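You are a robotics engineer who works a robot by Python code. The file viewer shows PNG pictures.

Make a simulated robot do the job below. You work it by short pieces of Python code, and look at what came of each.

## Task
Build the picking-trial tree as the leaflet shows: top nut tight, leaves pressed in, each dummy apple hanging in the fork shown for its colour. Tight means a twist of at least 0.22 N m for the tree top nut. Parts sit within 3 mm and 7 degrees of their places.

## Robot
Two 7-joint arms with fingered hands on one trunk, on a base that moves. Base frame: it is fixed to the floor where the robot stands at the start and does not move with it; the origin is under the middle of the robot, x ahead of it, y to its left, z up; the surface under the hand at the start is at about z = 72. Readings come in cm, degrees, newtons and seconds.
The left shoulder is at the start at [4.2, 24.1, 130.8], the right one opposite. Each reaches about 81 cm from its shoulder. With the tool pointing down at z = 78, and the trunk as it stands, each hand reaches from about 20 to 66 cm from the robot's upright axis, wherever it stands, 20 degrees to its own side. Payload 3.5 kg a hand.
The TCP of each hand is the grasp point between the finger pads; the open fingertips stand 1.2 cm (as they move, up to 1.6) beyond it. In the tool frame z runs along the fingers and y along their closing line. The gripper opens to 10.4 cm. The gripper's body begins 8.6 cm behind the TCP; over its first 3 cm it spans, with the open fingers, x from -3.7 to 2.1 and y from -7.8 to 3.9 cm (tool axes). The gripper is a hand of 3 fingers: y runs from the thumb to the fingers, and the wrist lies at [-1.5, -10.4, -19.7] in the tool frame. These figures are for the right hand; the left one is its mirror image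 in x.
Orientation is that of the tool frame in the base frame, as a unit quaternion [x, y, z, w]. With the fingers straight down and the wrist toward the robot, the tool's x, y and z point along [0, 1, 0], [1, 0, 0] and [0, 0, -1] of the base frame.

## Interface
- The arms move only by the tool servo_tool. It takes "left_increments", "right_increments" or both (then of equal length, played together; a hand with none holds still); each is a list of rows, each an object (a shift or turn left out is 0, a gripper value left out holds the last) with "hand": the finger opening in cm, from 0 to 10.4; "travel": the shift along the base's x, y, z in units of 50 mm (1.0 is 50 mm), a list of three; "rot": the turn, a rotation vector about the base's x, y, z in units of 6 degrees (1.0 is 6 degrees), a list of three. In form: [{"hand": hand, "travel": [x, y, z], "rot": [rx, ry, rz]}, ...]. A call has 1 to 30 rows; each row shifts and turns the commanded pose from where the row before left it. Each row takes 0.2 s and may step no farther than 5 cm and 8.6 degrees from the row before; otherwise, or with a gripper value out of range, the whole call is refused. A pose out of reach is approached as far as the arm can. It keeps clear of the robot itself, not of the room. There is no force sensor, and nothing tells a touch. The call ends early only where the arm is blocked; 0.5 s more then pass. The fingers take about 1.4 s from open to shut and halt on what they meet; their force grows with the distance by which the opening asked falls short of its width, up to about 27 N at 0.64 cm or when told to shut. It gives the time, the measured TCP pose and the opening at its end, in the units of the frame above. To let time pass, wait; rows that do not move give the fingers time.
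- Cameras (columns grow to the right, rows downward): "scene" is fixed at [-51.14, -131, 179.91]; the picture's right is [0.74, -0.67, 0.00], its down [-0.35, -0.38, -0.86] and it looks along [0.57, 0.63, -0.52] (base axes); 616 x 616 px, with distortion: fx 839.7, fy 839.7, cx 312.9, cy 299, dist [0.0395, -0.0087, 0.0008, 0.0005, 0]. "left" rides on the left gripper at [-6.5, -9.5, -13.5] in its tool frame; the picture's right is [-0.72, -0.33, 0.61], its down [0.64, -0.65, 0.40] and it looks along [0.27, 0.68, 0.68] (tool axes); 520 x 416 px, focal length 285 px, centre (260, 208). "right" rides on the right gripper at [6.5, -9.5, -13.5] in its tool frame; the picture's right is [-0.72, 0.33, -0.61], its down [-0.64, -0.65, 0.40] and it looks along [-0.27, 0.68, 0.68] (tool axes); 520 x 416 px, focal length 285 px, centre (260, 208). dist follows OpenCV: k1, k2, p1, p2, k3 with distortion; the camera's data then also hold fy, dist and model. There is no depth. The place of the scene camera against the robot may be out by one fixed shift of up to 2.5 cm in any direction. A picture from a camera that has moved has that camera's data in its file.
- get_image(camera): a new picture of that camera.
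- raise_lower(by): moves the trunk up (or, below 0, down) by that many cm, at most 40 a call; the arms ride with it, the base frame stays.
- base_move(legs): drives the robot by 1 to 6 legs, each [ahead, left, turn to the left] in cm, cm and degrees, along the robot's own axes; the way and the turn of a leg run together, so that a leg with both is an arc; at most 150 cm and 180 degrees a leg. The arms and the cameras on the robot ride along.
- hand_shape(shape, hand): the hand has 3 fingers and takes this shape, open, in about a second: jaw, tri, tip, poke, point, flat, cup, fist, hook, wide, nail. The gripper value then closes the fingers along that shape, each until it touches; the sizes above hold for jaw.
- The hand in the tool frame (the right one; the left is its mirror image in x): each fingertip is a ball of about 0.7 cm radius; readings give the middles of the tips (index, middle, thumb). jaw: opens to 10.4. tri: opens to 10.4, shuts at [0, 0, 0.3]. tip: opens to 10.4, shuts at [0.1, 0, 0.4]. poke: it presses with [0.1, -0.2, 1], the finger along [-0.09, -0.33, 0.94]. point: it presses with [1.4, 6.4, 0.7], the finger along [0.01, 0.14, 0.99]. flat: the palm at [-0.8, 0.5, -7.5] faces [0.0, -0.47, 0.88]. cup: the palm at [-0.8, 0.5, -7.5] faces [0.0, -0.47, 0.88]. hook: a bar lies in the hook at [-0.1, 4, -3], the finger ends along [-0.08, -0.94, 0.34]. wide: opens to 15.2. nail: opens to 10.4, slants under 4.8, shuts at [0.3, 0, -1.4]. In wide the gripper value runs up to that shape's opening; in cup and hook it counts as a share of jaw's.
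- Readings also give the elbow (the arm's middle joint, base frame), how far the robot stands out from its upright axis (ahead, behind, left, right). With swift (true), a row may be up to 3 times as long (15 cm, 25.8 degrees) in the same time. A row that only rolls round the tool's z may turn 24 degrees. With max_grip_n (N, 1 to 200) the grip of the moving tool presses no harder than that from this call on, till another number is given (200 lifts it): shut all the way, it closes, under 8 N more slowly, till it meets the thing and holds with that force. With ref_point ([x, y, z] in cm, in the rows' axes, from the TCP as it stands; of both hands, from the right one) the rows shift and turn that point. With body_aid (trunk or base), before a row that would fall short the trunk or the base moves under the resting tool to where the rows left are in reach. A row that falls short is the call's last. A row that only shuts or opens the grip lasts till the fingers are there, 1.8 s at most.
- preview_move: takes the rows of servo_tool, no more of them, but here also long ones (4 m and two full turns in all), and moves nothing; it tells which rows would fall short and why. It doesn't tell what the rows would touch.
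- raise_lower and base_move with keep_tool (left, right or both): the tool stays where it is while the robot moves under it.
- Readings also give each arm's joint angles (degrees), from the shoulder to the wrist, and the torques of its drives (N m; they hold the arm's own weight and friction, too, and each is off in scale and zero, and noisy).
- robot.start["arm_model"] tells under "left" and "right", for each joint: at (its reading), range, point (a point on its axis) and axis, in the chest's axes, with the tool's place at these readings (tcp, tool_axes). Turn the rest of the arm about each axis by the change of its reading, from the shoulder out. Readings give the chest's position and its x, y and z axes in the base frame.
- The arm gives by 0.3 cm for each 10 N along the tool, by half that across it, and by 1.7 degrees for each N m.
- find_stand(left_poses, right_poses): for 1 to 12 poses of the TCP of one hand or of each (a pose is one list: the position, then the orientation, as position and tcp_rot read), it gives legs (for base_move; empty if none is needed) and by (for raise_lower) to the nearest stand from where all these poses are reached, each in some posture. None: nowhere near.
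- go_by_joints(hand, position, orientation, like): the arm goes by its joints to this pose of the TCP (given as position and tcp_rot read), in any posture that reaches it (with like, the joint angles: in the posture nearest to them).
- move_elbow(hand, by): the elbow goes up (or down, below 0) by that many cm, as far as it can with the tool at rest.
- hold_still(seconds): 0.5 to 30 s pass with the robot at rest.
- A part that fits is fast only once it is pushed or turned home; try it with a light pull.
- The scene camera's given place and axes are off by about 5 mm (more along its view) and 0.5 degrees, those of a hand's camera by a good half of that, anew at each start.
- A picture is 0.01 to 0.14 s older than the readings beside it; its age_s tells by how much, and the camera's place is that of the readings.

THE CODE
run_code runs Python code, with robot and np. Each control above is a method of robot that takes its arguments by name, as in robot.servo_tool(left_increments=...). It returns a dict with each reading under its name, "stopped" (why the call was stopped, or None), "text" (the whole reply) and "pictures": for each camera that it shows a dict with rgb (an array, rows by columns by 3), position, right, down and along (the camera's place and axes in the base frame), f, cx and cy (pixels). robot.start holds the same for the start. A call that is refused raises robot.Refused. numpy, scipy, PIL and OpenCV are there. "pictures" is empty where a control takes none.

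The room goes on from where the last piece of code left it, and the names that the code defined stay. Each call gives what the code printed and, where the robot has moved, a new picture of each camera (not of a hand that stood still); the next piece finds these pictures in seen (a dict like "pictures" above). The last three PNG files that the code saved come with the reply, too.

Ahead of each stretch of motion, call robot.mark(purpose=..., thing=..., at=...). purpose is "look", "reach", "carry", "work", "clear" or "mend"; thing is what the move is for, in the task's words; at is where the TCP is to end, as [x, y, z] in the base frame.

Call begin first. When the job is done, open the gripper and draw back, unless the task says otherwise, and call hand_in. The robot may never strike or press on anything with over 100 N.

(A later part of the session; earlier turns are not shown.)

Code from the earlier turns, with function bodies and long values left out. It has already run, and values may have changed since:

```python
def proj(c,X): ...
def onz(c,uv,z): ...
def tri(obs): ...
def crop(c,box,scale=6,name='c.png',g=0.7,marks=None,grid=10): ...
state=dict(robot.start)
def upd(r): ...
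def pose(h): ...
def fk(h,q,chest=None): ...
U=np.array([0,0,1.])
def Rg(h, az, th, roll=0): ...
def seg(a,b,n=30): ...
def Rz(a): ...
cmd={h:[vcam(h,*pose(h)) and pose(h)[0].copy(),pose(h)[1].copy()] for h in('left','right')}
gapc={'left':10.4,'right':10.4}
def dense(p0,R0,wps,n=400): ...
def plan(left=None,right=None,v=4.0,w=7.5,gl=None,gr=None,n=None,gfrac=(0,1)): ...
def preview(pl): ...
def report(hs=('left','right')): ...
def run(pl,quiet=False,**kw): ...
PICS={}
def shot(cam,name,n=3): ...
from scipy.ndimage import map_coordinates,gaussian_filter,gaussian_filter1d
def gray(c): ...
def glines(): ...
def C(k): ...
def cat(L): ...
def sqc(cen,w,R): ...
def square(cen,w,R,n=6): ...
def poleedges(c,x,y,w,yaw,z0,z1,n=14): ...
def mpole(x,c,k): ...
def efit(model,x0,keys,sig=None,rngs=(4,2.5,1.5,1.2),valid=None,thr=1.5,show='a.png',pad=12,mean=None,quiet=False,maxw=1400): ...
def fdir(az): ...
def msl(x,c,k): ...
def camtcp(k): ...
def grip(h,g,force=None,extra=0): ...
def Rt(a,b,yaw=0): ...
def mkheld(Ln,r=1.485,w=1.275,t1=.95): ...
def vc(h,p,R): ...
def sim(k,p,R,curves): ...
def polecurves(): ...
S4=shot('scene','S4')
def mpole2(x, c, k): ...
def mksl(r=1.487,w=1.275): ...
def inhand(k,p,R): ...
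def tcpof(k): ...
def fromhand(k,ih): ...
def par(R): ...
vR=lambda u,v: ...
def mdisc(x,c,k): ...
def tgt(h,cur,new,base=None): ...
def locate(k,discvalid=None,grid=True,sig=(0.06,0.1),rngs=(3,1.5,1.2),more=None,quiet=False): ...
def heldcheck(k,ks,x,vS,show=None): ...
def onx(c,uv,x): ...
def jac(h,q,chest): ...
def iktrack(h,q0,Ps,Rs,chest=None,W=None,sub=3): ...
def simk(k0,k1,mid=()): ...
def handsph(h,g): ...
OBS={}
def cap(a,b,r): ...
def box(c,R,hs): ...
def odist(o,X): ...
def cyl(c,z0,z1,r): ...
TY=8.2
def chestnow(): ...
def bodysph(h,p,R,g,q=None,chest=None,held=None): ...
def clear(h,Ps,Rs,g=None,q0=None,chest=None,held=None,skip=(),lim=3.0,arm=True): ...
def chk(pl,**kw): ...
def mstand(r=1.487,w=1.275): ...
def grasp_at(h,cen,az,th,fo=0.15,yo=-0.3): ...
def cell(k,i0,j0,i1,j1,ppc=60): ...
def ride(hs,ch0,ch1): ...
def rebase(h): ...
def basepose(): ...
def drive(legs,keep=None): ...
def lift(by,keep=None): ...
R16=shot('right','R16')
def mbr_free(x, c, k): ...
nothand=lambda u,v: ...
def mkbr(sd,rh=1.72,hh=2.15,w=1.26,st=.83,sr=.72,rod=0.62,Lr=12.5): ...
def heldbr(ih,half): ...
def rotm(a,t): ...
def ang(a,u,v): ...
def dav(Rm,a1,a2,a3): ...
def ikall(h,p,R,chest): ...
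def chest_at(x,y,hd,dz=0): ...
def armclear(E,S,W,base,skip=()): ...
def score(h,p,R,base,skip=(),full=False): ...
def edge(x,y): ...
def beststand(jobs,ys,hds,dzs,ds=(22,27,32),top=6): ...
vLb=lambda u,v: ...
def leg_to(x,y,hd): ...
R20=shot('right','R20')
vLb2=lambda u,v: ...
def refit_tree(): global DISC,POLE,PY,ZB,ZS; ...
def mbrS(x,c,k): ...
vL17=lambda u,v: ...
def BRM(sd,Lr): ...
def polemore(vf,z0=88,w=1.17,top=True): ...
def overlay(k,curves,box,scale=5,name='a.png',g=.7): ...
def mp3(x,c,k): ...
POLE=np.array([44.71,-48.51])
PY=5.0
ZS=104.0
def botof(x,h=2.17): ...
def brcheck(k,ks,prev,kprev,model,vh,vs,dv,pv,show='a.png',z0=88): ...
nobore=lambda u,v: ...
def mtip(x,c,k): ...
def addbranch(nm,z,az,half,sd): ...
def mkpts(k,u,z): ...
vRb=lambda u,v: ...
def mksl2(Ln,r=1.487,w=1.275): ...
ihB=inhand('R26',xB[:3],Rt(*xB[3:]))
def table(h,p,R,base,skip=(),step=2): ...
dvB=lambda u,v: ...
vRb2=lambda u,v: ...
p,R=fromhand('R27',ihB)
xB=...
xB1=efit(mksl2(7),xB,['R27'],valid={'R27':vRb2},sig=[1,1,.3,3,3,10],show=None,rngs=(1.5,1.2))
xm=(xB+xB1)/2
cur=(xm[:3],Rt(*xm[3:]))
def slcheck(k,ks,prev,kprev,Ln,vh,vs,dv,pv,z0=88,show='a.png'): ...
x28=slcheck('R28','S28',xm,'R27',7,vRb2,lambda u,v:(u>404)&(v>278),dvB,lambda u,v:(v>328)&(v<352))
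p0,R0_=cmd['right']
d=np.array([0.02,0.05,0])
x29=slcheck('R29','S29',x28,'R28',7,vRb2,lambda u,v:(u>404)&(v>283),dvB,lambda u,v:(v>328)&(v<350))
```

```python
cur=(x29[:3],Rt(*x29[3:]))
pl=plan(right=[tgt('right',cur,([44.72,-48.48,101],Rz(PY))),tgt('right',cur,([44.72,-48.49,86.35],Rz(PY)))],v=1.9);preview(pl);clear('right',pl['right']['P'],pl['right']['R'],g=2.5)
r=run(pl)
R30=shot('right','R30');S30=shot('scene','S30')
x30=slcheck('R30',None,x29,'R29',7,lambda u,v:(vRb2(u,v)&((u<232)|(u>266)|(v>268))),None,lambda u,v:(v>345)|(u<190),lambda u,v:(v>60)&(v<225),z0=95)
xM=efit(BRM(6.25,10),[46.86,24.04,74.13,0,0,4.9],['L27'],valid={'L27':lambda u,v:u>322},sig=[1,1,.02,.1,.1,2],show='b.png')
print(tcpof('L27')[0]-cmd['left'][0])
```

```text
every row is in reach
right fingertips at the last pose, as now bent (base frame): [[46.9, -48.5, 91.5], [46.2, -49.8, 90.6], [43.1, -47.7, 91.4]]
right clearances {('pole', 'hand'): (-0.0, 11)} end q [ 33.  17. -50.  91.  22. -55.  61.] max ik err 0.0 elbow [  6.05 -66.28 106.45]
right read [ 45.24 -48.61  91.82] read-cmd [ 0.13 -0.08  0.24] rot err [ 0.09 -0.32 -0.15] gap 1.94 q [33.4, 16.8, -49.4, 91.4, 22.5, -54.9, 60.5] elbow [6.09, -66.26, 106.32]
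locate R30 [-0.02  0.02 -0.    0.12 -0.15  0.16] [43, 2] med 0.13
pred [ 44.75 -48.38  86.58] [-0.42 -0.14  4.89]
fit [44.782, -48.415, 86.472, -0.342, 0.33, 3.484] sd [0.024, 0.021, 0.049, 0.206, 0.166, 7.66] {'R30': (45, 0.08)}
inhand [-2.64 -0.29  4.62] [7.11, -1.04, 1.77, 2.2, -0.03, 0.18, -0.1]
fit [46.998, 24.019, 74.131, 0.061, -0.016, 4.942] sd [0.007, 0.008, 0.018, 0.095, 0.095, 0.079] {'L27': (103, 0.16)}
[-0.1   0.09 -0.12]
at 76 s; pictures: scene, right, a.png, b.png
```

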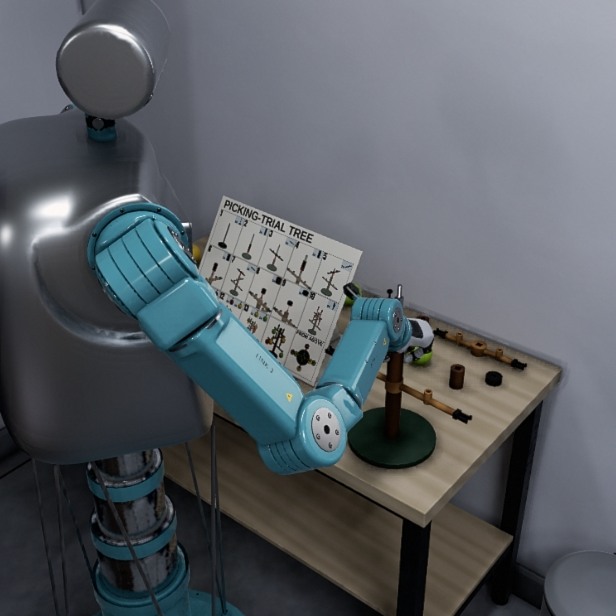

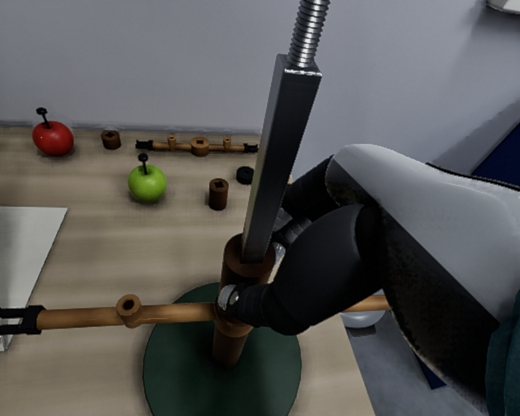

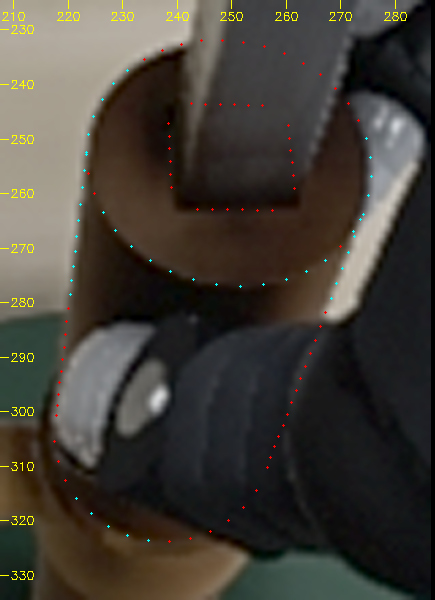

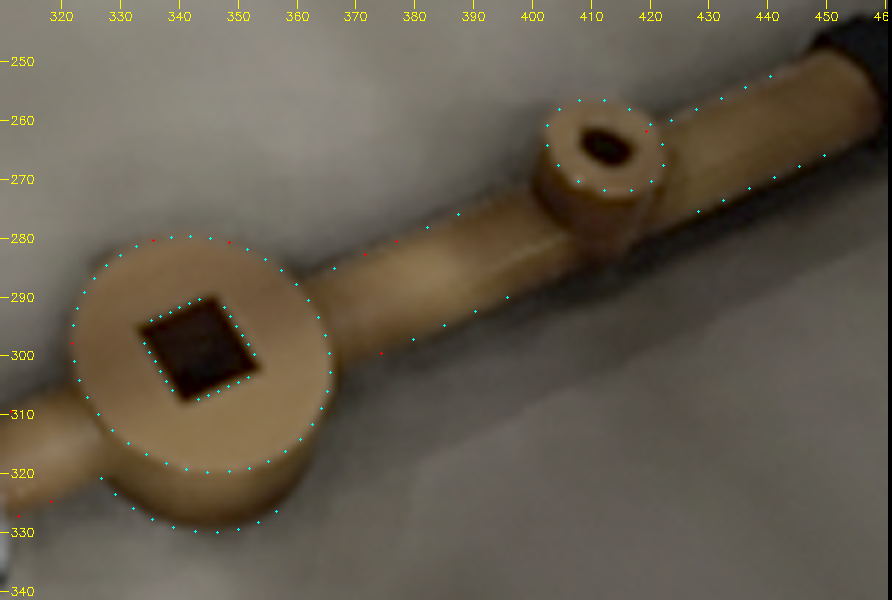

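```python
def bestyaw(model,x0,keys,**kw):
    best=None
    for y in range(0,90,15):
        x=efit(model,[*x0,y],keys,quiet=True,show=None,**kw);s=0
        for k in keys:
            c=C(k);A,_=square(x[:3],1.0,Rz(x[3]),5);B,_=square(x[:3],1.6,Rz(x[3]),5);g=gray(PICS[k]);f=lambda X:map_coordinates(g,proj(c,X).T[::-1],order=1).mean();s+=f(B)-f(A)
        if best is None or s>best[0]: best=(s,x)
    return best[1]
xC=bestyaw(mstand(),[67.44,-46,76.42],['R30','R28','L20'],rngs=(2,1.5,1));xC=efit(mstand(),xC,['R30','R28','L20'],show='a.png',rngs=(1.2,))
xD=bestyaw(mstand(),[79.62,-26.11,74.0],['R30','R28','L20'],rngs=(2,1.5,1));xD=efit(mstand(),xD,['R30','R28','L20'],show='b.png',rngs=(1.2,))
xS=efit(BRM(5.0,7.6),[80.43,-41.76,74.15,0,0,97.6],['R30','R28','S4'],sig=[1,1,.1,.1,.1,2],show='c.png',rngs=(2,1.5,1))
print(tri([(C('R14'),(348,9)),(C('R20'),(328,22))]),tri([(C('R14'),(479,33)),(C('R20'),(462,65))]))
print('cab floor',onz(C('R27'),(408,392),0),onz(C('R27'),(443,381),0),'sill',tri([(C('R27'),(420,100)),(C('R20'),(232,10)),(C('L21'),(400,5))]))
```

```text
fit [67.422, -45.967, 76.366, 20.429] sd [0.014, 0.007, 0.019, 1.965] {'R30': (86, 0.2), 'R28': (84, 0.17), 'L20': (86, 0.24)}
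fit [79.634, -26.059, 73.945, -24.112] sd [0.02, 0.009, 0.02, 2.667] {'R30': (83, 0.18), 'R28': (84, 0.15), 'L20': (84, 0.16)}
fit [80.668, -41.608, 73.93, -0.004, -0.0, 97.585] sd [0.027, 0.011, 0.022, 0.097, 0.097, 0.221] {'R30': (100, 0.13), 'R28': (94, 0.18), 'S4': (112, 0.14)}
(array([  97.44, -118.71,   96.92]), [array([-0. ,  0.6]), array([ 0. , -0.7])]) (array([  54.47, -126.95,   97.45]), [array([0.1, 2.1]), array([-0. , -2.6])])
cab floor [  52.88 -125.82    0.  ] [  56.48 -143.34    0.  ] sill (array([ 93.44, -88.56, 101.37]), [array([-0. ,  1.2]), array([-0.1,  0.6]), array([-0.4, -2. ])])
at 76 s; pictures: a.png, b.png, c.png
```

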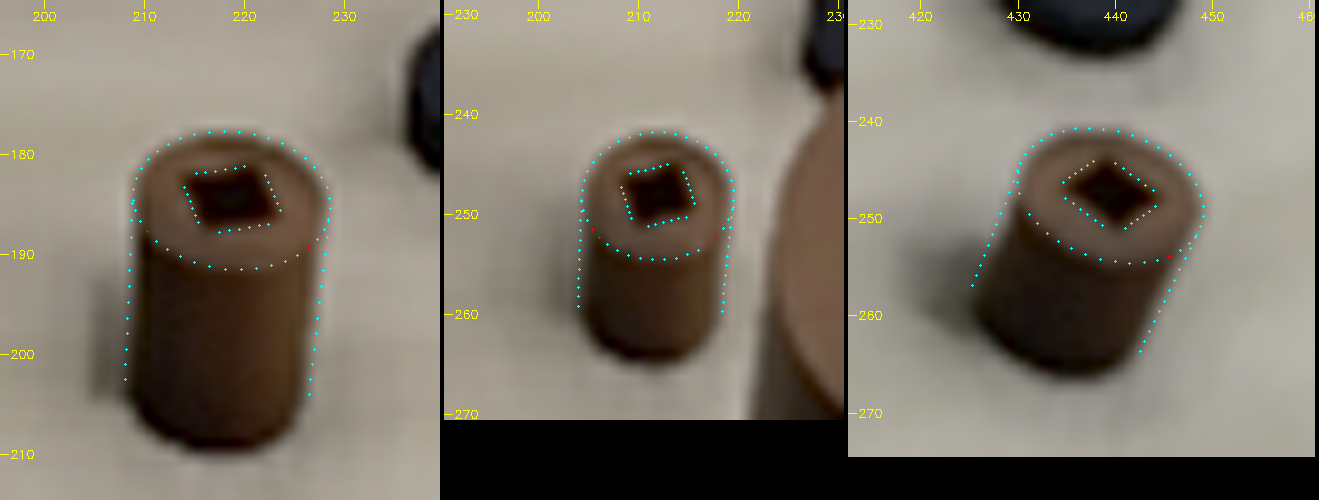

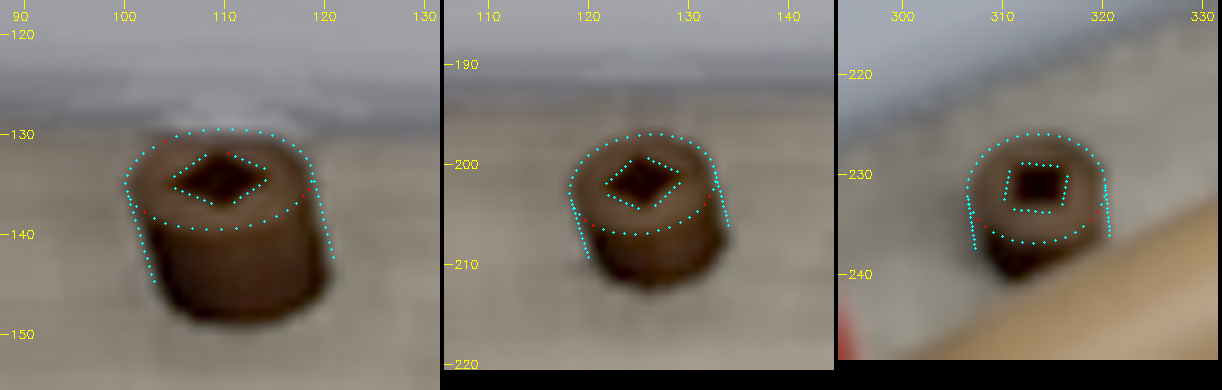

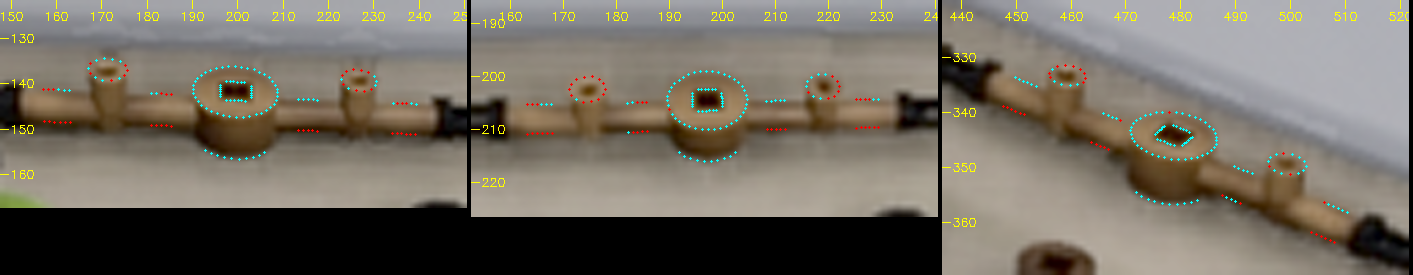

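```python
OBS['trunk']=cyl(POLE,73,93.5,1.6);OBS['cab']=box([78,-155,48],Rz(TY),[22,33,49]);OBS['sill']=box([95,-130,101],Rz(TY),[5,42,2])
OBS['slC']=cyl(xC,72,76.4,1.5);OBS['brS']=cap([79.1,-30.4,73.2],[82.1,-52.9,73.2],1.2)
def beststand2(jobs,stands,top=6):
    res=[]
    for b in stands:
        s=[]
        for alts in jobs:
            sc=[score(*j[:3],b,*j[3:]) for j in alts];i=int(np.argmax(sc));s.append((sc[i],i))
            if sc[i]<0: break
        v=[a for a,_ in s];res.append((round(min(v),1),round(float(np.mean(v)),1),np.round(b,1).tolist(),np.round(v),[i for _,i in s]))
    res.sort(key=lambda r:-(r[0]+.3*r[1]))
    for r in res[:top]: print(*r)
    return res
def stands(ys,hds,dzs,ds=(21,25)):
    return [(26.95-(y+13.4)*np.tan(np.radians(TY))-d/np.cos(np.radians(TY)),y,hd,dz) for y in ys for d in ds for hd in hds for dz in dzs]
save_obs=dict(OBS)
addbranch('t2',94.55,PY,13.2,6.25);addbranch('t3',101.25,PY+90,11,5);OBS['trunk']=cyl(POLE,73,104.4,1.7)
sk=['t2','t2s0','t2s1','t3','t3s0','t3s1'];sk3=sk[3:]
P3=lambda z:[45,-48.6,z]
jobs=[[('right',[80.6,-41.6,73.6],Rg('right',97.6,30),sk3)],
 [('right',[79.6,-26.1,73.4],Rg('right',a,t)) for a,t in((60,28),(90,28),(120,28))],
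 [('right',P3(109),Rg('right',95,30),sk3)],
 [('right',[74.2,-50.6,73.1],Rg('right',a,15)) for a in(60,90,120)],
 [('right',[67.4,-46,75.2],Rg('right',a,35),sk) for a in(60,90,120)],
 [('left',P3(108.5),Rg('left',a,30),sk) for a in(5,-175)],[('left',P3(95),Rg('left',a,30),sk) for a in(5,-175)]]
res=beststand2(jobs,stands(range(-80,-44,5),range(20,71,10),(0,-8,-16)),10)
OBS.clear();OBS.update(save_obs)
```

```text
-0.1 14.9 [11.7, -55.0, 30.0, -16.0] [30. -0.] [0, 1]
-0.2 14.9 [9.1, -65.0, 50.0, -16.0] [30. -0.] [0, 1]
-0.2 14.9 [10.3, -45.0, 20.0, -16.0] [30. -0.] [0, 1]
-2.8 13.6 [13.9, -70.0, 50.0, -16.0] [30. -3.] [0, 1]
-6.2 11.1 [6.2, -45.0, 40.0, -8.0] [28. -6.] [0, 1]
-7.1 11.5 [7.0, -50.0, 30.0, -16.0] [30. -7.] [0, 1]
-99 -13.4 [14.6, -75.0, 70.0, -16.0] [ 30.  29. -99.] [0, 2, 0]
-99 -13.4 [12.4, -60.0, 70.0, -8.0] [ 30.  29. -99.] [0, 2, 0]
-99 -13.4 [11.7, -55.0, 70.0, -8.0] [ 30.  29. -99.] [0, 2, 0]
-99 -13.4 [11.0, -50.0, 60.0, -8.0] [ 30.  29. -99.] [0, 2, 0]
at 76 s; pictures: none, as the robot has not moved
```

```python
def maps(jobs,names,ys,hds,dzs,d=22):
    for nm,alts in zip(names,jobs):
        print(nm,' hd',list(hds),'dz',dzs)
        for y in ys:
            print('  y',y,' | '.join(' '.join('%3d'%max(-9,max(score(*j[:3],stands([y],[hd],[dz],(d,))[0],*j[3:]) for j in alts)) for hd in hds) for dz in dzs))
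addbranch('t2',94.55,PY,13.2,6.25);addbranch('t3',101.25,PY+90,11,5);OBS['trunk']=cyl(POLE,73,104.4,1.7)
jobs2=jobs[:5]+[[('right',P3(110),Rg('right',a,30),sk3) for a in(45,75)],[('left',P3(108.5),Rg('left',5,30),sk)],[('left',P3(108.5),Rg('left',-175,30),sk)],[('left',P3(95),Rg('left',-175,30),sk)]]
maps(jobs2,['short pick','D pick','ins95','nut pick','C pick','ins45-75','mid5','mid-175','mid-175 low'],(-50,-60,-70,-80),range(-15,76,15),(0,-14))
OBS.clear();OBS.update(save_obs)
```

```text
short pick  hd [-15, 0, 15, 30, 45, 60, 75] dz (0, -14)
  y -50  -9  -9  -9  -9  -9  30  30 |  -9  -9  28  30  30  30  20
  y -60  -9  -9  -9  -9  -9  30  30 |  -9  -9  -9  30  30  30  30
  y -70  -9  -9  -9  -9  -9  -9  30 |  -9  -9  -9  14  30  30  30
  y -80  -9  -9  -9  -9  -9  -9  -9 |  -9  -9  -9  -9  26  30  30
D pick  hd [-15, 0, 15, 30, 45, 60, 75] dz (0, -14)
  y -50  -9  -9  -9  -9  -9  -9  19 |  -9  -9  -9   2  18  18  13
  y -60  -9  -9  -9  -9  -9  -9   9 |  -9  -9  -9  -9   8  24  26
  y -70  -9  -9  -9  -9  -9  -9  -9 |  -9  -9  -9  -9  -9  17  28
  y -80  -9  -9  -9  -9  -9  -9  -9 |  -9  -9  -9  -9  -9  -9   5
ins95  hd [-15, 0, 15, 30, 45, 60, 75] dz (0, -14)
  y -50  17   4  -9  -9  -9  -9  -9 |  13   0  -9  -9  -9  -9  -9
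  y -60  19  16   5  -9  -9  -9  -9 |  16  13   2  -9  -9  -9  -9
  y -70   2  14  21  12   0  -9  -9 |  -2   9  18   6  -9  -9  -9
  y -80  -9  -4   8  21  21   9  -9 |  -9  -8   4  18  14   2  -9
nut pick  hd [-15, 0, 15, 30, 45, 60, 75] dz (0, -14)
  y -50  -9  -9  -9  25  30  30  30 |  -9  21  30  30  30  29  24
  y -60  -9  -9  -9  24  30  30  30 |  -9   9  30  30  30  30  29
  y -70  -9  -9  -9  -9  30  30  30 |  -9  -9  22  30  30  30  30
  y -80  -9  -9  -9  -9  -9  30  30 |  -9  -9  -9  30  30  30  30
C pick  hd [-15, 0, 15, 30, 45, 60, 75] dz (0, -14)
  y -50  -9  -9  26  30  30  30  30 |  16  30  30  30  30  29  22
  y -60  -9  -9  12  30  30  30  30 |  -4  23  30  30  30  30  29
  y -70  -9  -9  -9  25  30  30  30 |  -9   1  28  30  30  30  30
  y -80  -9  -9  -9  -9  19  30  30 |  -9  -9   0  30  30  30  30
ins45-75  hd [-15, 0, 15, 30, 45, 60, 75] dz (0, -14)
  y -50  14   3   0  -9  -9  -9  -9 |  11   7  -2  -9  -9  -9  -9
  y -60   6   6   6   5   1  -9  -9 |   7  14  10   6  -3  -9  -9
  y -70  -6   4  13  14  13  10   0 |  -9   0  10  12   8   5  -9
  y -80  -9  -9  -1  10  16  16  13 |  -9  -9  -5   7  17  10   6
mid5  hd [-15, 0, 15, 30, 45, 60, 75] dz (0, -14)
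  y -50  13   5  -2  -9  -9  -9  -9 |   9   4  -4  -9  -9  -9  -9
  y -60   3  13   9   2  -4  -9  -9 |  -3   7   9   1  -8  -9  -9
  y -70  -9  -9   8  14  10   3  -6 |  -9  -9   1  12   8  -1  -9
  y -80  -9  -9  -1  10  22  17   6 |  -9  -9  -9   3  15  14   1
mid-175  hd [-15, 0, 15, 30, 45, 60, 75] dz (0, -14)
  y -50  29  30  30   7  -9  -9  -9 |  22  30  30   8  -9  -9  -9
  y -60  23  30  30  23  -7  -9  -9 |  17  30  30  25  -1  -9  -9
  y -70  23  30  30  30   3  -9  -9 |  18  25  27  26  10  -9  -9
  y -80  29  30  29  23  -9  -9  -9 |  20  24  21  16   1  -9  -9
mid-175 low  hd [-15, 0, 15, 30, 45, 60, 75] dz (0, -14)
  y -50  30  30  27  -1  -9  -9  -9 |  21  30  30  10  -9  -9  -9
  y -60  30  30  30  17  -9  -9  -9 |  15  29  30  27   1  -9  -9
  y -70  30  30  30  29  -9  -9  -9 |  17  28  30  30  12  -9  -9
  y -80  30  30  30  26  -9  -9  -9 |  26  30  30  28  15  -9  -9
at 76 s; pictures: none, as the robot has not moved
```

```python
addbranch('t2',94.55,PY,13.2,6.25);addbranch('t3',101.25,PY+90,11,5);OBS['trunk']=cyl(POLE,73,104.4,1.7)
def tdist(x,y): return odist(OBS['table'],np.array([[x,y,71.]]))[0]
J4=[([0],[('left',P3(108.5),Rg('left',-175,30),sk)]),([0],[('left',P3(95),Rg('left',-175,30),sk)]),([0],[('right',[67.4,-46,75.2],Rg('right',a,32),sk) for a in(60,90)]),
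 ([0],[('right',P3(110),Rg('right',a,30),sk3) for a in(45,75)]),([-14,-22],[('right',[80.6,-41.6,73.6],Rg('right',97.6,30),sk3)]),([0],[('right',P3(109),Rg('right',95,30),sk3)]),([0,-14],[('right',[74.2,-50.6,73.1],Rg('right',a,10)) for a in(60,90)])]
out=[]
for x in range(6,27,4):
  for y in range(-86,-59,4):
    if tdist(x,y)<20.5: continue
    for hd in range(15,56,5):
        v=[]
        for dzs,alts in J4:
            v.append(max(score(*j[:3],(x,y,hd,dz),*j[3:]) for j in alts for dz in dzs))
            if v[-1]<5: break
        if len(v)==len(J4): out.append((round(min(v),1),x,y,hd,np.round(v),round(tdist(x,y),1)))
out.sort(key=lambda r:-r[0])
for o in out[:8]: print(*o)
for b in[(14,-74,60,-22),(14,-74,70,-22),(14,-74,70,-14),(14,-70,60,-22),(14,-70,70,-14),(14,-74,55,-28)]:
    print(b,[score('right',[79.6,-26.1,73.4],Rg('right',a,t),b,full=True) for a,t in((90,28),(120,28))])
OBS.clear();OBS.update(save_obs)
```

```text
16.0 14 -74 35 [26. 23. 23. 16. 30. 17. 19.] 22.0
10.8 14 -70 30 [30. 30. 27. 11. 30. 12. 19.] 20.9
8.4 14 -70 35 [28. 22. 29. 11. 30.  8. 19.] 20.9
6.2 10 -66 30 [26. 17. 29. 12. 30.  6. 19.] 24.3
(14, -74, 60, -22) [(np.float64(16.2), array([  91.,   32., -109.,   58.,   43.,  -47.,  127.]), array([ 65., -62., 102.])), (np.float64(28.9), array([  92.,   36., -114.,   51.,   78.,  -19.,   73.]), array([ 66., -63., 103.]))]
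(14, -74, 70, -22) [(np.float64(20.5), array([  92.,   51., -112.,   73.,   38.,  -49.,  136.]), array([ 67., -61., 104.])), (np.float64(24.6), array([  86.,   57., -103.,   66.,   59.,  -22.,   86.]), array([ 68., -64., 103.]))]
(14, -74, 70, -14) [(np.float64(15.2), array([  83.,   35., -127.,   49.,   44.,  -33.,  144.]), array([ 62., -57., 108.])), (np.float64(28.5), array([  76.,   41., -112.,   38.,   99.,   -9.,   54.]), array([ 63., -60., 106.]))]
(14, -70, 60, -22) [(np.float64(20.1), array([  99.,   38., -124.,   71.,   42.,  -45.,  140.]), array([ 67., -60., 106.])), (np.float64(25.0), array([  88.,   46., -104.,   64.,   61.,  -23.,   82.]), array([ 68., -64., 102.]))]
(14, -70, 70, -14) [(np.float64(20.0), array([  84.,   45., -124.,   63.,   33.,  -38.,  151.]), array([ 65., -57., 109.])), (np.float64(28.9), array([  77.,   50., -114.,   53.,   50.,   -8.,  102.]), array([ 66., -60., 108.]))]
(14, -74, 55, -28) [(np.float64(19.0), array([ 83.,  29., -74.,  63.,  30., -63., 109.]), array([ 65., -64.,  93.])), (np.float64(28.9), array([ 102.,   33., -115.,   58.,   78.,  -25.,   75.]), array([ 67., -65., 100.]))]
at 76 s; pictures: none, as the robot has not moved
```

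```python
crop(R20,(130,280,240,410),5,'a.png',g=.5);crop(R16,(200,300,300,360),6,'b.png',g=.5);crop(S4,(380,480,540,616),5,'c.png',g=.5)
print(onz(C('R20'),(208,394),0),onz(C('R14'),(267,353),0),onz(C('R16'),(267,341),0))
print(tri([(C('R20'),(208,394)),(C('R14'),(267,353)),(C('R16'),(267,341))]))
print('corner',tri([(C('R20'),(188,297)),(C('S4'),(426,516)),(C('L21'),(496,405))]))
```

```text
[ 37.44 -61.37   0.  ] [ 37.48 -60.94   0.  ] [ 37.37 -60.39   0.  ]
(array([ 38.23, -61.16,  -2.7 ]), [array([-0.1, -0.3]), array([-0.5,  0.4]), array([ 0.7, -0.2])])
corner (array([ 34.54, -65.67,  71.03]), [array([-0.2, -3. ]), array([-2.,  2.]), array([0.4, 0.1])])
at 76 s; pictures: a.png, b.png, c.png
```

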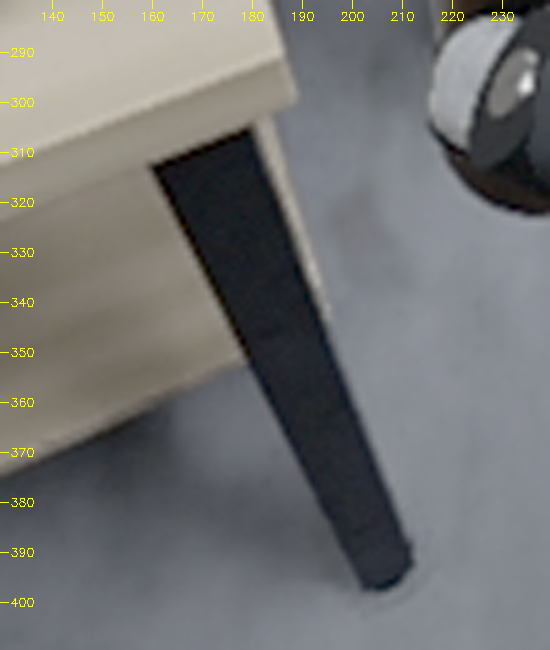

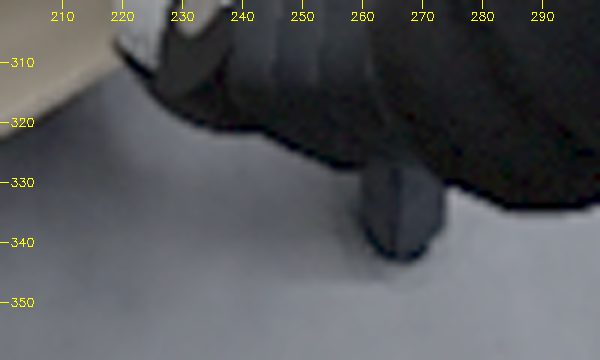

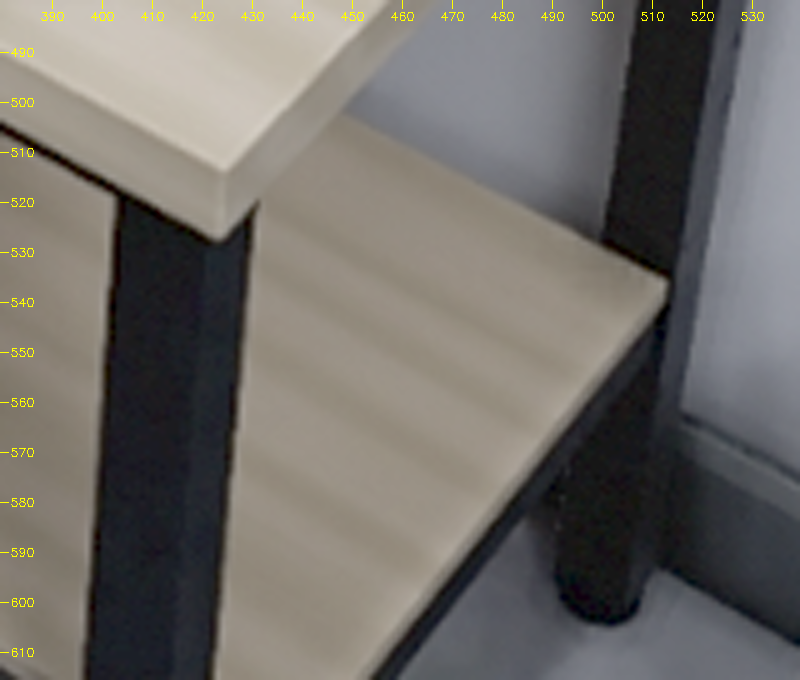

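```python
ST3=(12.3,-75,36)
robot.mark(purpose='clear',thing='second trunk sleeve',at=[27,-66,100])
r=grip('right',6.5)
p0,R0_=cmd['right']
gM,RM=grasp_at('left',[47.0,24.0,73.62],4.9,30,fo=0.05,yo=-0.45)
pl=plan(right=[(p0-R0_[:,2]*7,R0_),([36,-60,100],None),([27,-66,100],Rg('right',40,30))],left=[(gM-RM[:,2]*3,RM),(gM,RM)],v=3);preview(pl);chk(pl)
robot.mark(purpose='reach',thing='middle branch',at=[float(v) for v in gM])
r=run(pl)
L31=shot('left','L31');R31=shot('right','R31');S31=shot('scene','S31')
x31=efit(BRM(6.25,10),xM,['L31'],valid={'L31':vL17},sig=[1,1,.03,.1,.1,2],show='a.png',pad=30)
print(inhand('L31',x31[:3],np.eye(3))[0],tcpof('L31')[0])
```

```text
right gap 6.7 tips [[0.6, 3.92, 0.42], [-1.12, 4.0, 0.42], [-0.04, -4.06, 0.34]] stopped None t 77.3
every row is in reach
left fingertips at the last pose, as now bent (base frame): [[47.2, 28.2, 73.5], [45.8, 28.1, 72.6], [47.3, 20.7, 73.2]]
right fingertips at the last pose, as now bent (base frame): [[30.1, -68.6, 100.0], [29.0, -69.6, 99.1], [24.5, -62.8, 99.8]]
left clearances {('yel2_s', 'hand'): (2.4, 7), ('yel2', 'hand'): (2.2, 11), ('leaflet', 'hand'): (1.3, 13), ('brM', 'hand'): (1.3, 12), ('table', 'hand'): (0.0, 13)} end q [-12.  40.  -0.  59. -11. -44. 146.] max ik err 0.0 elbow [ 15.64   9.88 108.14]
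right clearances {('pole', 'hand'): (1.8, 2), ('trunk', 'hand'): (1.1, 1)} end q [  1.  52. -22. 139.  15. -70.  90.] max ik err 0.0 elbow [-13.51 -76.35 111.74]
left read [46.86 24.39 73.7 ] read-cmd [-0.05 -0.05  0.08] rot err [0.44 0.08 0.09] gap 5.92 q [-11.7, 40.1, 0.5, 59.3, -11.2, -44.7, 145.6] elbow [15.31, 9.67, 107.9]
right read [ 26.97 -66.2  100.02] read-cmd [-0.03 -0.2   0.02] rot err [ 0.17 -0.05  0.12] gap 6.76 q [0.9, 52.6, -21.7, 138.6, 15.4, -70.2, 90.3] elbow [-13.63, -76.48, 111.86]
fit [46.925, 23.936, 74.092, 0.026, 0.002, 5.156] sd [0.004, 0.011, 0.017, 0.093, 0.094, 0.083] {'L31': (95, 0.12)}
[-0.44 -0.58 -0.33] [46.66 24.5  73.59]
at 81 s; pictures: scene, right, left, a.png
```

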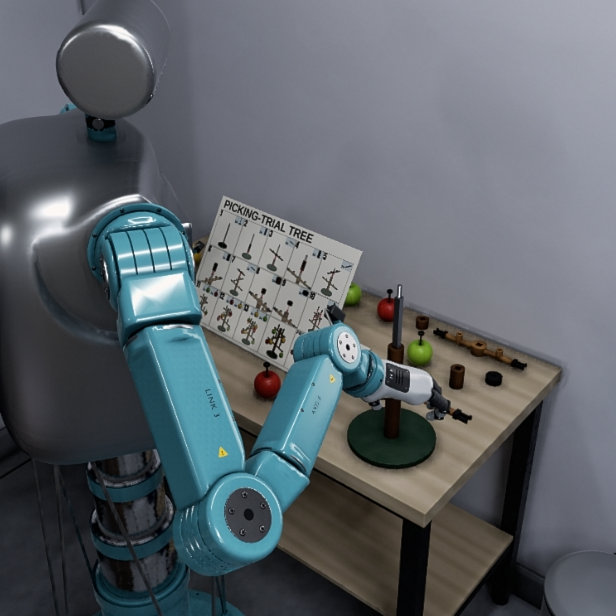

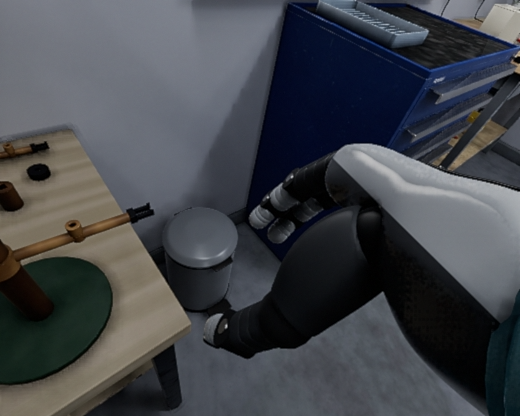

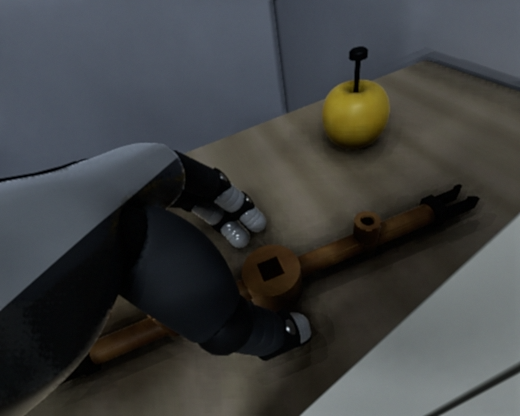

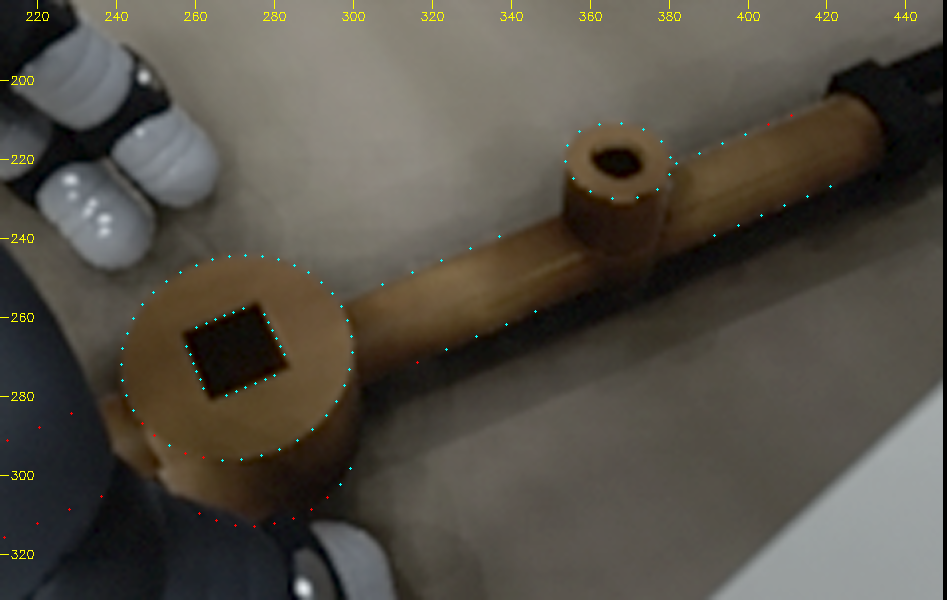

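```python
p0,R0_=cmd['left']
r=upd(robot.servo_tool(left_increments=[dict(travel=[0.2/5,-0.05/5,0]),dict(hand=0.0)],max_grip_n=18));cmd['left'][0]=p0+[0.2,-0.05,0];gapc['left']=0;report(['left']);print(state['left_fingertips'])
L32=shot('left','L32')
x32=efit(BRM(6.25,10),x31,['L32'],valid={'L32':vLb},sig=[1,1,.1,3,3,3],show='a.png',pad=30,rngs=(5,3,1.5,1.2))
ihM=inhand('L32',x32[:3],Rt(*x32[3:]));print(ihM[0]);hbM=heldbr(ihM,13.6)
del OBS['brM']
p0,R0_=cmd['left']
def Rlz(a): return Rz(a)@R0_
pl=plan(left=[(p0+[-1,0.5,8],R0_),([44,26,95],R0_),([45,26,108],Rlz(-25)),([47,15,112],Rlz(-90))]);preview(pl);q=clear('left',pl['left']['P'],pl['left']['R'],g=2.6,held=hbM,skip=['table'])
```

```text
left read [47.17 24.48 73.78] read-cmd [0.06 0.09 0.16] rot err [ 0.45 -0.03  0.08] gap 2.99 q [-11.2, 40.1, 0.4, 58.9, -11.2, -44.4, 145.4] elbow [15.5, 9.68, 107.92]
[[-0.6, 1.91, 0.48], [1.03, 2.31, 0.4], [0.0, -2.63, 0.3]]
fit [46.874, 24.157, 74.183, 0.088, -0.062, 2.646] sd [0.006, 0.035, 0.057, 0.616, 0.585, 0.361] {'L32': (56, 0.26)}
[-0.1  -0.37 -0.54]
every row is in reach
left fingertips at the last pose, as now bent (base frame): [[48.9, 14.5, 111.8], [49.2, 15.9, 111.0], [44.4, 14.6, 111.6]]
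left clearances {('leaflet', 'hand'): (1.1, 0), ('yel2', 'hand'): (2.9, 0)} end q [-60.  55.  77.  98. 103. -63.   6.] max ik err 0.27 elbow [  8.6   19.81 123.63]
at 83 s; pictures: scene, left, a.png
```

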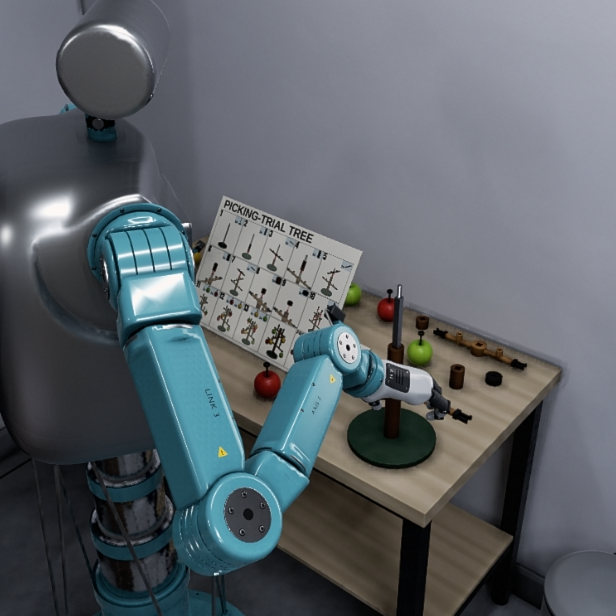

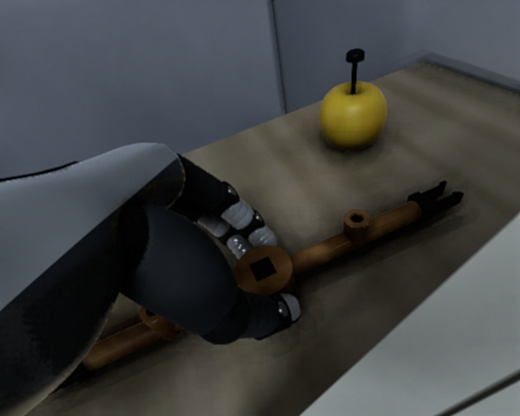

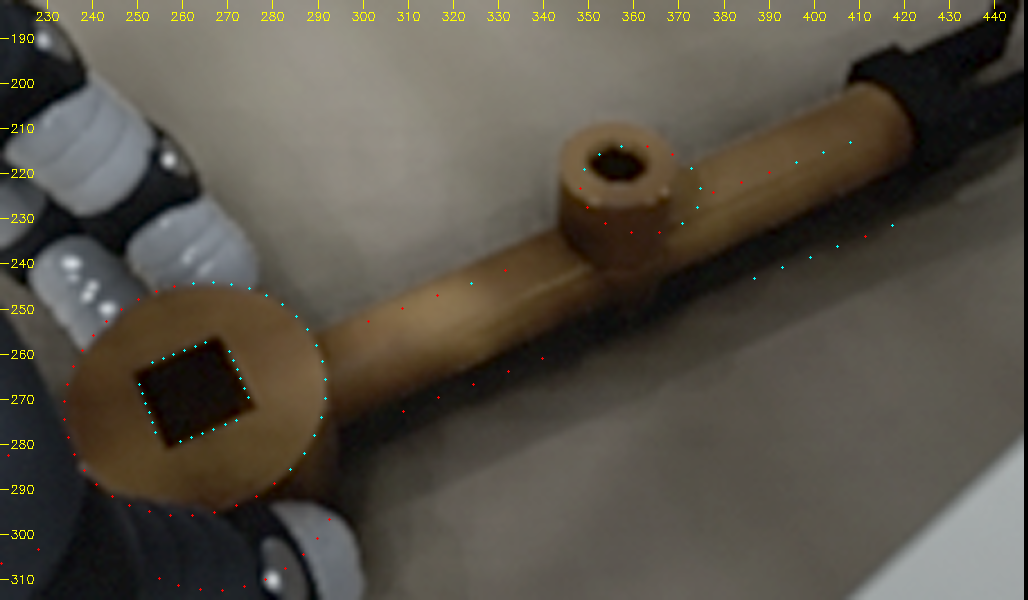

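```python
x32=efit(BRM(6.25,10),[*x32[:3],0,0,6.5],['L32'],valid={'L32':vLb},sig=[1,1,.1,3,3,3],show=None,rngs=(4,3,1.5,1.2))
ihM=inhand('L32',x32[:3],Rt(*x32[3:]));hbM=heldbr(ihM,13.6)
pl=plan(left=[(p0+[-1,0.5,8],R0_),([44,25,97],Rlz(-5)),([46,8,107],Rlz(-35)),([48,-24,111],Rlz(-58))],v=3.5,w=6);preview(pl);q=clear('left',pl['left']['P'],pl['left']['R'],g=2.6,held=hbM,skip=['table'])
def after(p,R,st):
    b=basepose();D=Rz(st[2]-b[2]);return np.r_[st[:2],0]+D@(np.array(p)-np.r_[b[:2],0]),D@R
pe,Re=after(pl['left']['P'][-1],pl['left']['R'][-1],np.array(ST3));print(pe)
ch3=chest_at(*ST3,0)
Pn,RR=dense(pe,Re,[([44.7,-48.1,109],R0_)],10);q=clear('left',Pn,RR.as_matrix(),q0=q,chest=ch3,held=hbM,g=2.6)
Pn,RR=dense([44.7,-48.1,109],R0_,[([44.7,-48.1,95.2],None)],10);q=clear('left',Pn,RR.as_matrix(),q0=q,chest=ch3,held=hbM,g=2.6)
print(score('left',[44.7,-48.1,109],R0_,(*ST3,0),full=True),score('left',[44.7,-48.1,95.2],R0_,(*ST3,0),full=True))
```

```text
fit [46.875, 24.165, 74.177, -0.249, 0.471, 7.464] sd [0.005, 0.029, 0.047, 0.362, 0.437, 0.275] {'L32': (71, 0.11)}
left hand would fall short: row 16, 17, 18, 19, 20, 21, 22, 23, 24 (row 16: joint 4 at its end (1 is at the shoulder); short by 0.6 cm and 0.0 degrees; another posture of the arm reaches the last pose; with body_aid the robot looks for a place from which the rows are in reach)
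left fingertips at the last pose, as now bent (base frame): [[49.9, -23.4, 110.8], [49.4, -22.1, 110.0], [46.0, -25.7, 110.6]]
left clearances {('leaflet', 'hand'): (1.1, 0), ('yel2', 'hand'): (2.9, 0), ('leaflet', 'held'): (2.0, 10)} end q [-64. 127.  56. 141.  43. -89. 161.] max ik err 3.79 elbow [ 37.39   4.56 136.98]
[ 33.25 -29.68 111.  ]
left clearances {('pole', 'hand'): (1.5, 8), ('pole', 'held'): (0.7, 9)} end q [ -66.  147.   75.  130.   61. -111.  172.] max ik err 19.31 elbow [ 14.07 -26.57 139.52]
left clearances {('pole', 'hand'): (0.0, 2), ('pole', 'held'): (-1.8, 2), ('trunk', 'hand'): (0.4, 9), ('trunk', 'held'): (0.1, 9)} end q [ -66.  147.   66.  130.   49. -115.  172.] max ik err 31.97 elbow [ 14.06 -26.43 139.09]
(np.float64(19.5), array([ 116.,    1., -119.,  121., -112.,   92.,   10.]), array([ 26., -38., 141.])) (np.float64(19.2), array([  90.,   -0., -126.,  109., -135.,   96.,   11.]), array([ 28., -37., 127.]))
at 83 s; pictures: scene
```

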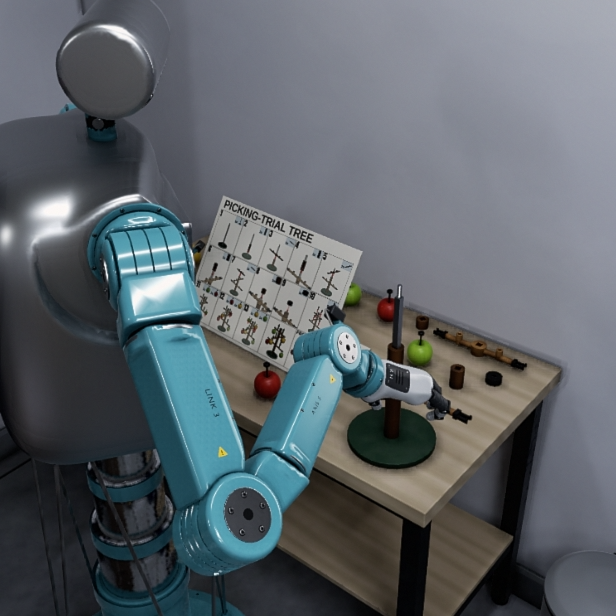

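```python
save_obs=dict(OBS);addbranch('t2',94.55,PY,13.2,6.25)
for a in(70,90,110,130): print(a,[score('right',[67.4,-46,75.2],Rg('right',a,32),(*ST3,dz),full=True) for dz in(0,-12)])
OBS.clear();OBS.update(save_obs)
STM=(5,-52,-8);chM=chest_at(*STM,0)
RMp=Rz(-180)@R0_
pl=plan(left=[(p0+[-1,0.5,8],R0_),([43,26,99],Rlz(-3)),([45,22,108],Rlz(-45)),([46,5,111],Rlz(-125)),([44,-12,111],Rlz(-170))],v=3.5,w=7);preview(pl);q=clear('left',pl['left']['P'],pl['left']['R'],g=2.6,held=hbM,skip=['table']);print(len(pl['left']['rows']))
o=iktrack('left',state['left_joint angles'],pl['left']['P'],pl['left']['R'],chestnow())
for (q_,e),P_ in list(zip(o,pl['left']['P'][1:]))[::3]: print(P_.round(0),q_.round(0),round(e,1),fk('left',q_)[2][3].round(0))
pe,Re=after(pl['left']['P'][-1],pl['left']['R'][-1],np.array(STM));print(pe,after(*pose('right'),np.array(STM))[0])
Pn,RR=dense(pe,Re,[([44.7,-48.9,109],RMp)],10);q=clear('left',Pn,RR.as_matrix(),q0=q,chest=chM,held=hbM,g=2.6)
Pn,RR=dense([44.7,-48.9,109],RMp,[([44.7,-48.9,95.2],None)],10);q=clear('left',Pn,RR.as_matrix(),q0=q,chest=chM,held=hbM,g=2.6)
```

```text
70 [(-99, None, None), (np.float64(4.6), array([  90.,    1., -140.,   71., -140.,   59.,   -2.]), array([ 56., -72., 112.]))]
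90 [(-99, None, None), (np.float64(21.3), array([  77.,   20., -113.,   77.,   16.,  -52.,  148.]), array([ 59., -81., 107.]))]
110 [(-99, None, None), (np.float64(30.0), array([  79.,   25., -115.,   74.,   14.,  -29.,  136.]), array([ 60., -83., 108.]))]
130 [(-99, None, None), (np.float64(30.0), array([ 39.,   9., -22.,  63.,  43., -47.,  12.]), array([ 49., -83.,  94.]))]
every row is in reach
left fingertips at the last pose, as now bent (base frame): [[45.7, -5.4, 110.8], [47.1, -4.9, 110.0], [43.6, -1.4, 110.6]]
left clearances {('leaflet', 'hand'): (1.1, 0), ('yel2', 'hand'): (2.9, 0)} end q [-57.  99.  50.  98. 140. -69. -42.] max ik err 0.3 elbow [ 28.66  15.24 132.75]
34
[47. 24. 75.] [-14.  41.   2.  63.  -9. -47. 144.] 0.0 [ 15.  11. 109.]
[46. 25. 84.] [-34.  50.  14.  89.   2. -59. 142.] 0.0 [ 11.  16. 114.]
[44. 26. 94.] [-56.  51.  38. 108.  13. -66. 136.] 0.0 [  7.  19. 120.]
[ 43.  26. 102.] [-66.  45.  59. 117.  26. -62. 115.] 0.3 [  3.  19. 123.]
[ 44.  24. 107.] [-66.  42.  70. 117.  47. -53.  83.] 0.2 [  2.  18. 123.]
[ 45.  21. 109.] [-66.  43.  75. 112.  71. -49.  50.] 0.1 [  2.  18. 123.]
[ 46.  17. 110.] [-64.  47.  77. 106.  92. -53.  22.] 0.0 [  4.  19. 123.]
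[ 46.  13. 111.] [-60.  53.  75. 101. 105. -62.   2.] 0.0 [  8.  20. 123.]
[ 46.   8. 111.] [-57.  61.  70.  97. 114. -70. -12.] 0.0 [ 12.  20. 124.]
[ 46.   2. 111.] [-54.  72.  61.  96. 123. -73. -24.] 0.0 [ 17.  20. 126.]
[ 45.  -6. 111.] [-54.  86.  52.  98. 132. -71. -34.] 0.0 [ 24.  18. 130.]
[ 44. -12. 111.] [-57.  99.  50.  98. 140. -69. -42.] 0.0 [ 29.  15. 133.]
[ 44.8  -23.26 111.  ] [ 41.2  -79.95 100.02]
left clearances {('pole', 'hand'): (1.1, 8), ('pole', 'held'): (0.7, 9)} end q [-66. 146.  51.  95. 160. -49. -48.] max ik err 1.07 elbow [ 39.87 -17.36 138.29]
left clearances {('pole', 'hand'): (0.0, 2), ('pole', 'held'): (-1.8, 2), ('trunk', 'hand'): (0.4, 9), ('trunk', 'held'): (0.1, 9)} end q [-66. 147.  44.  89. 164. -39. -66.] max ik err 14.62 elbow [ 40.08 -17.74 138.09]
at 83 s; pictures: scene
```

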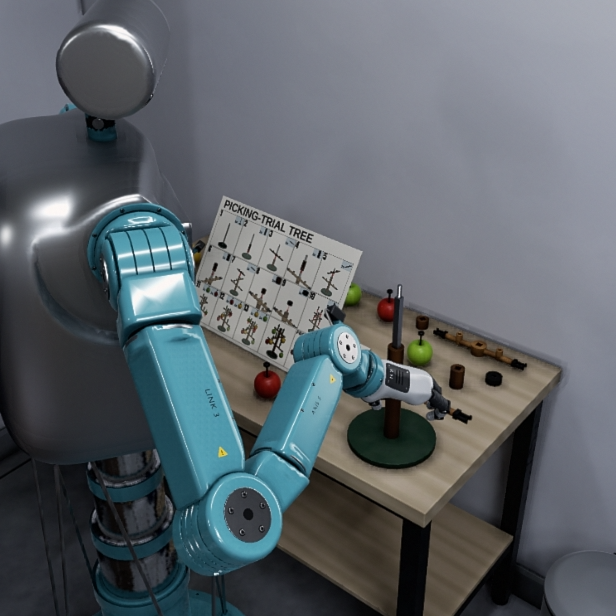

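```python
def trace(h,pl,q0=None,chest=None,step=3):
    chest=chest or chestnow();o=iktrack(h,q0 if q0 is not None else state[h+'_joint angles'],pl[h]['P'],pl[h]['R'],chest)
    for (q_,e),P_ in (list(zip(o,pl[h]['P'][1:]))[::-1][::step])[::-1]: print('  ',P_.round(0),q_.round(0),round(e,1),fk(h,q_,chest)[2][3].round(0))
pl=plan(left=[(p0+[-1,0.5,9],R0_),([39,24,86],Rlz(-30)),([37,12,88],Rlz(-85)),([39,-5,93],Rlz(-115)),([41,-18,103],Rlz(-135)),([44,-20,111],Rlz(-165))],v=3.8,w=7);preview(pl);q=clear('left',pl['left']['P'],pl['left']['R'],g=2.6,held=hbM,skip=['table']);print(len(pl['left']['rows']))
trace('left',pl)
pe,Re=after(pl['left']['P'][-1],pl['left']['R'][-1],np.array(STM));print(pe)
Pn,RR=dense(pe,Re,[([44.7,-48.9,109],RMp)],10);q=clear('left',Pn,RR.as_matrix(),q0=q,chest=chM,held=hbM,g=2.6)
Pn,RR=dense([44.7,-48.9,109],RMp,[([44.7,-48.9,95.2],None)],10);q=clear('left',Pn,RR.as_matrix(),q0=q,chest=chM,held=hbM,g=2.6)
table('left',[44.7,-48.9,109],RMp,(*STM,0),step=3)
```

```text
every row is in reach
left fingertips at the last pose, as now bent (base frame): [[43.7, -22.0, 110.2], [45.2, -21.9, 109.4], [42.6, -17.6, 110.0]]
left clearances {('leaflet', 'hand'): (1.1, 0), ('yel2', 'hand'): (2.9, 0), ('leaflet', 'held'): (-1.0, 10), ('strut', 'held'): (1.8, 11)} end q [-62. 107.  54. 105. -41.  54. 150.] max ik err 7.67 elbow [ 31.62  12.74 133.9 ]
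31
   [47. 24. 75.] [-14.  41.   2.  63.  -9. -47. 144.] 0.0 [ 15.  11. 109.]
   [46. 25. 83.] [-35.  50.  14.  88.   2. -55. 142.] 0.0 [ 11.  16. 114.]
   [40. 24. 86.] [-61.  48.  27.  97.  -4. -34. 139.] 0.0 [  5.  18. 120.]
   [38. 22. 87.] [-66.  46.  31.  95.  -9. -12. 132.] 2.3 [  3.  18. 122.]
   [37. 18. 87.] [-66.  48.  33.  95. -13.   4. 124.] 5.4 [  4.  19. 122.]
   [37. 12. 88.] [-66.  50.  33.  97. -34.  16. 133.] 4.6 [  5.  19. 122.]
   [38.  2. 91.] [-66.  55.  33. 109. -63.  19. 155.] 2.2 [  8.  20. 123.]
   [39. -8. 95.] [-66.  71.  33. 119. -80.  19. 172.] 2.3 [ 15.  20. 126.]
   [ 41. -17. 101.] [-66.  86.  42. 125. -85.  24. 172.] 7.7 [ 23.  18. 129.]
   [ 42. -20. 108.] [-62.  98.  49. 115. -54.  40. 165.] 0.0 [ 28.  15. 132.]
   [ 44. -20. 111.] [-62. 107.  54. 105. -41.  54. 150.] 0.0 [ 32.  13. 134.]
[ 46.71 -31.03 111.  ]
left clearances {('pole', 'hand'): (1.1, 8), ('pole', 'held'): (0.7, 9)} end q [-66. 146.  51.  95. -20.  49. 132.] max ik err 0.96 elbow [ 39.89 -17.41 138.3 ]
left clearances {('pole', 'hand'): (0.0, 2), ('pole', 'held'): (-1.8, 2), ('trunk', 'hand'): (0.4, 9), ('trunk', 'held'): (0.1, 9)} end q [-66. 147.  36.  88.   2.  40. 103.] max ik err 13.28 elbow [ 40.05 -17.47 137.8 ]
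   [  44.   15.  -21.   95.   82. -110.  -13.] mg 5.0 E [ 35. -25. 110.] cl 13.0
   [ 50.  25. -33.  95.  92. -99. -13.] mg 16.0 E [ 36. -21. 113.] cl 15.4
   [ 58.  33. -48.  95. 101. -88. -14.] mg 27.0 E [ 37. -18. 117.] cl 17.3
   [ 68.  39. -65.  95. 111. -77. -17.] mg 38.0 E [ 38. -15. 121.] cl 18.8
   [ 82.  42. -84.  95. 123. -66. -23.] mg 41.0 E [ 39. -14. 126.] cl 19.1
   [  96.   41. -104.   95.  136.  -57.  -31.] mg 28.0 E [ 40. -15. 131.] cl 19.1
   [ 109.   37. -122.   95.  -27.   51.  137.] mg 25.0 E [ 40. -16. 136.] cl 18.9
   [ 118.   30. -138.   95.   -8.   47.  123.] mg 9.0 E [ 40. -19. 140.] cl 17.6
at 83 s; pictures: scene
```

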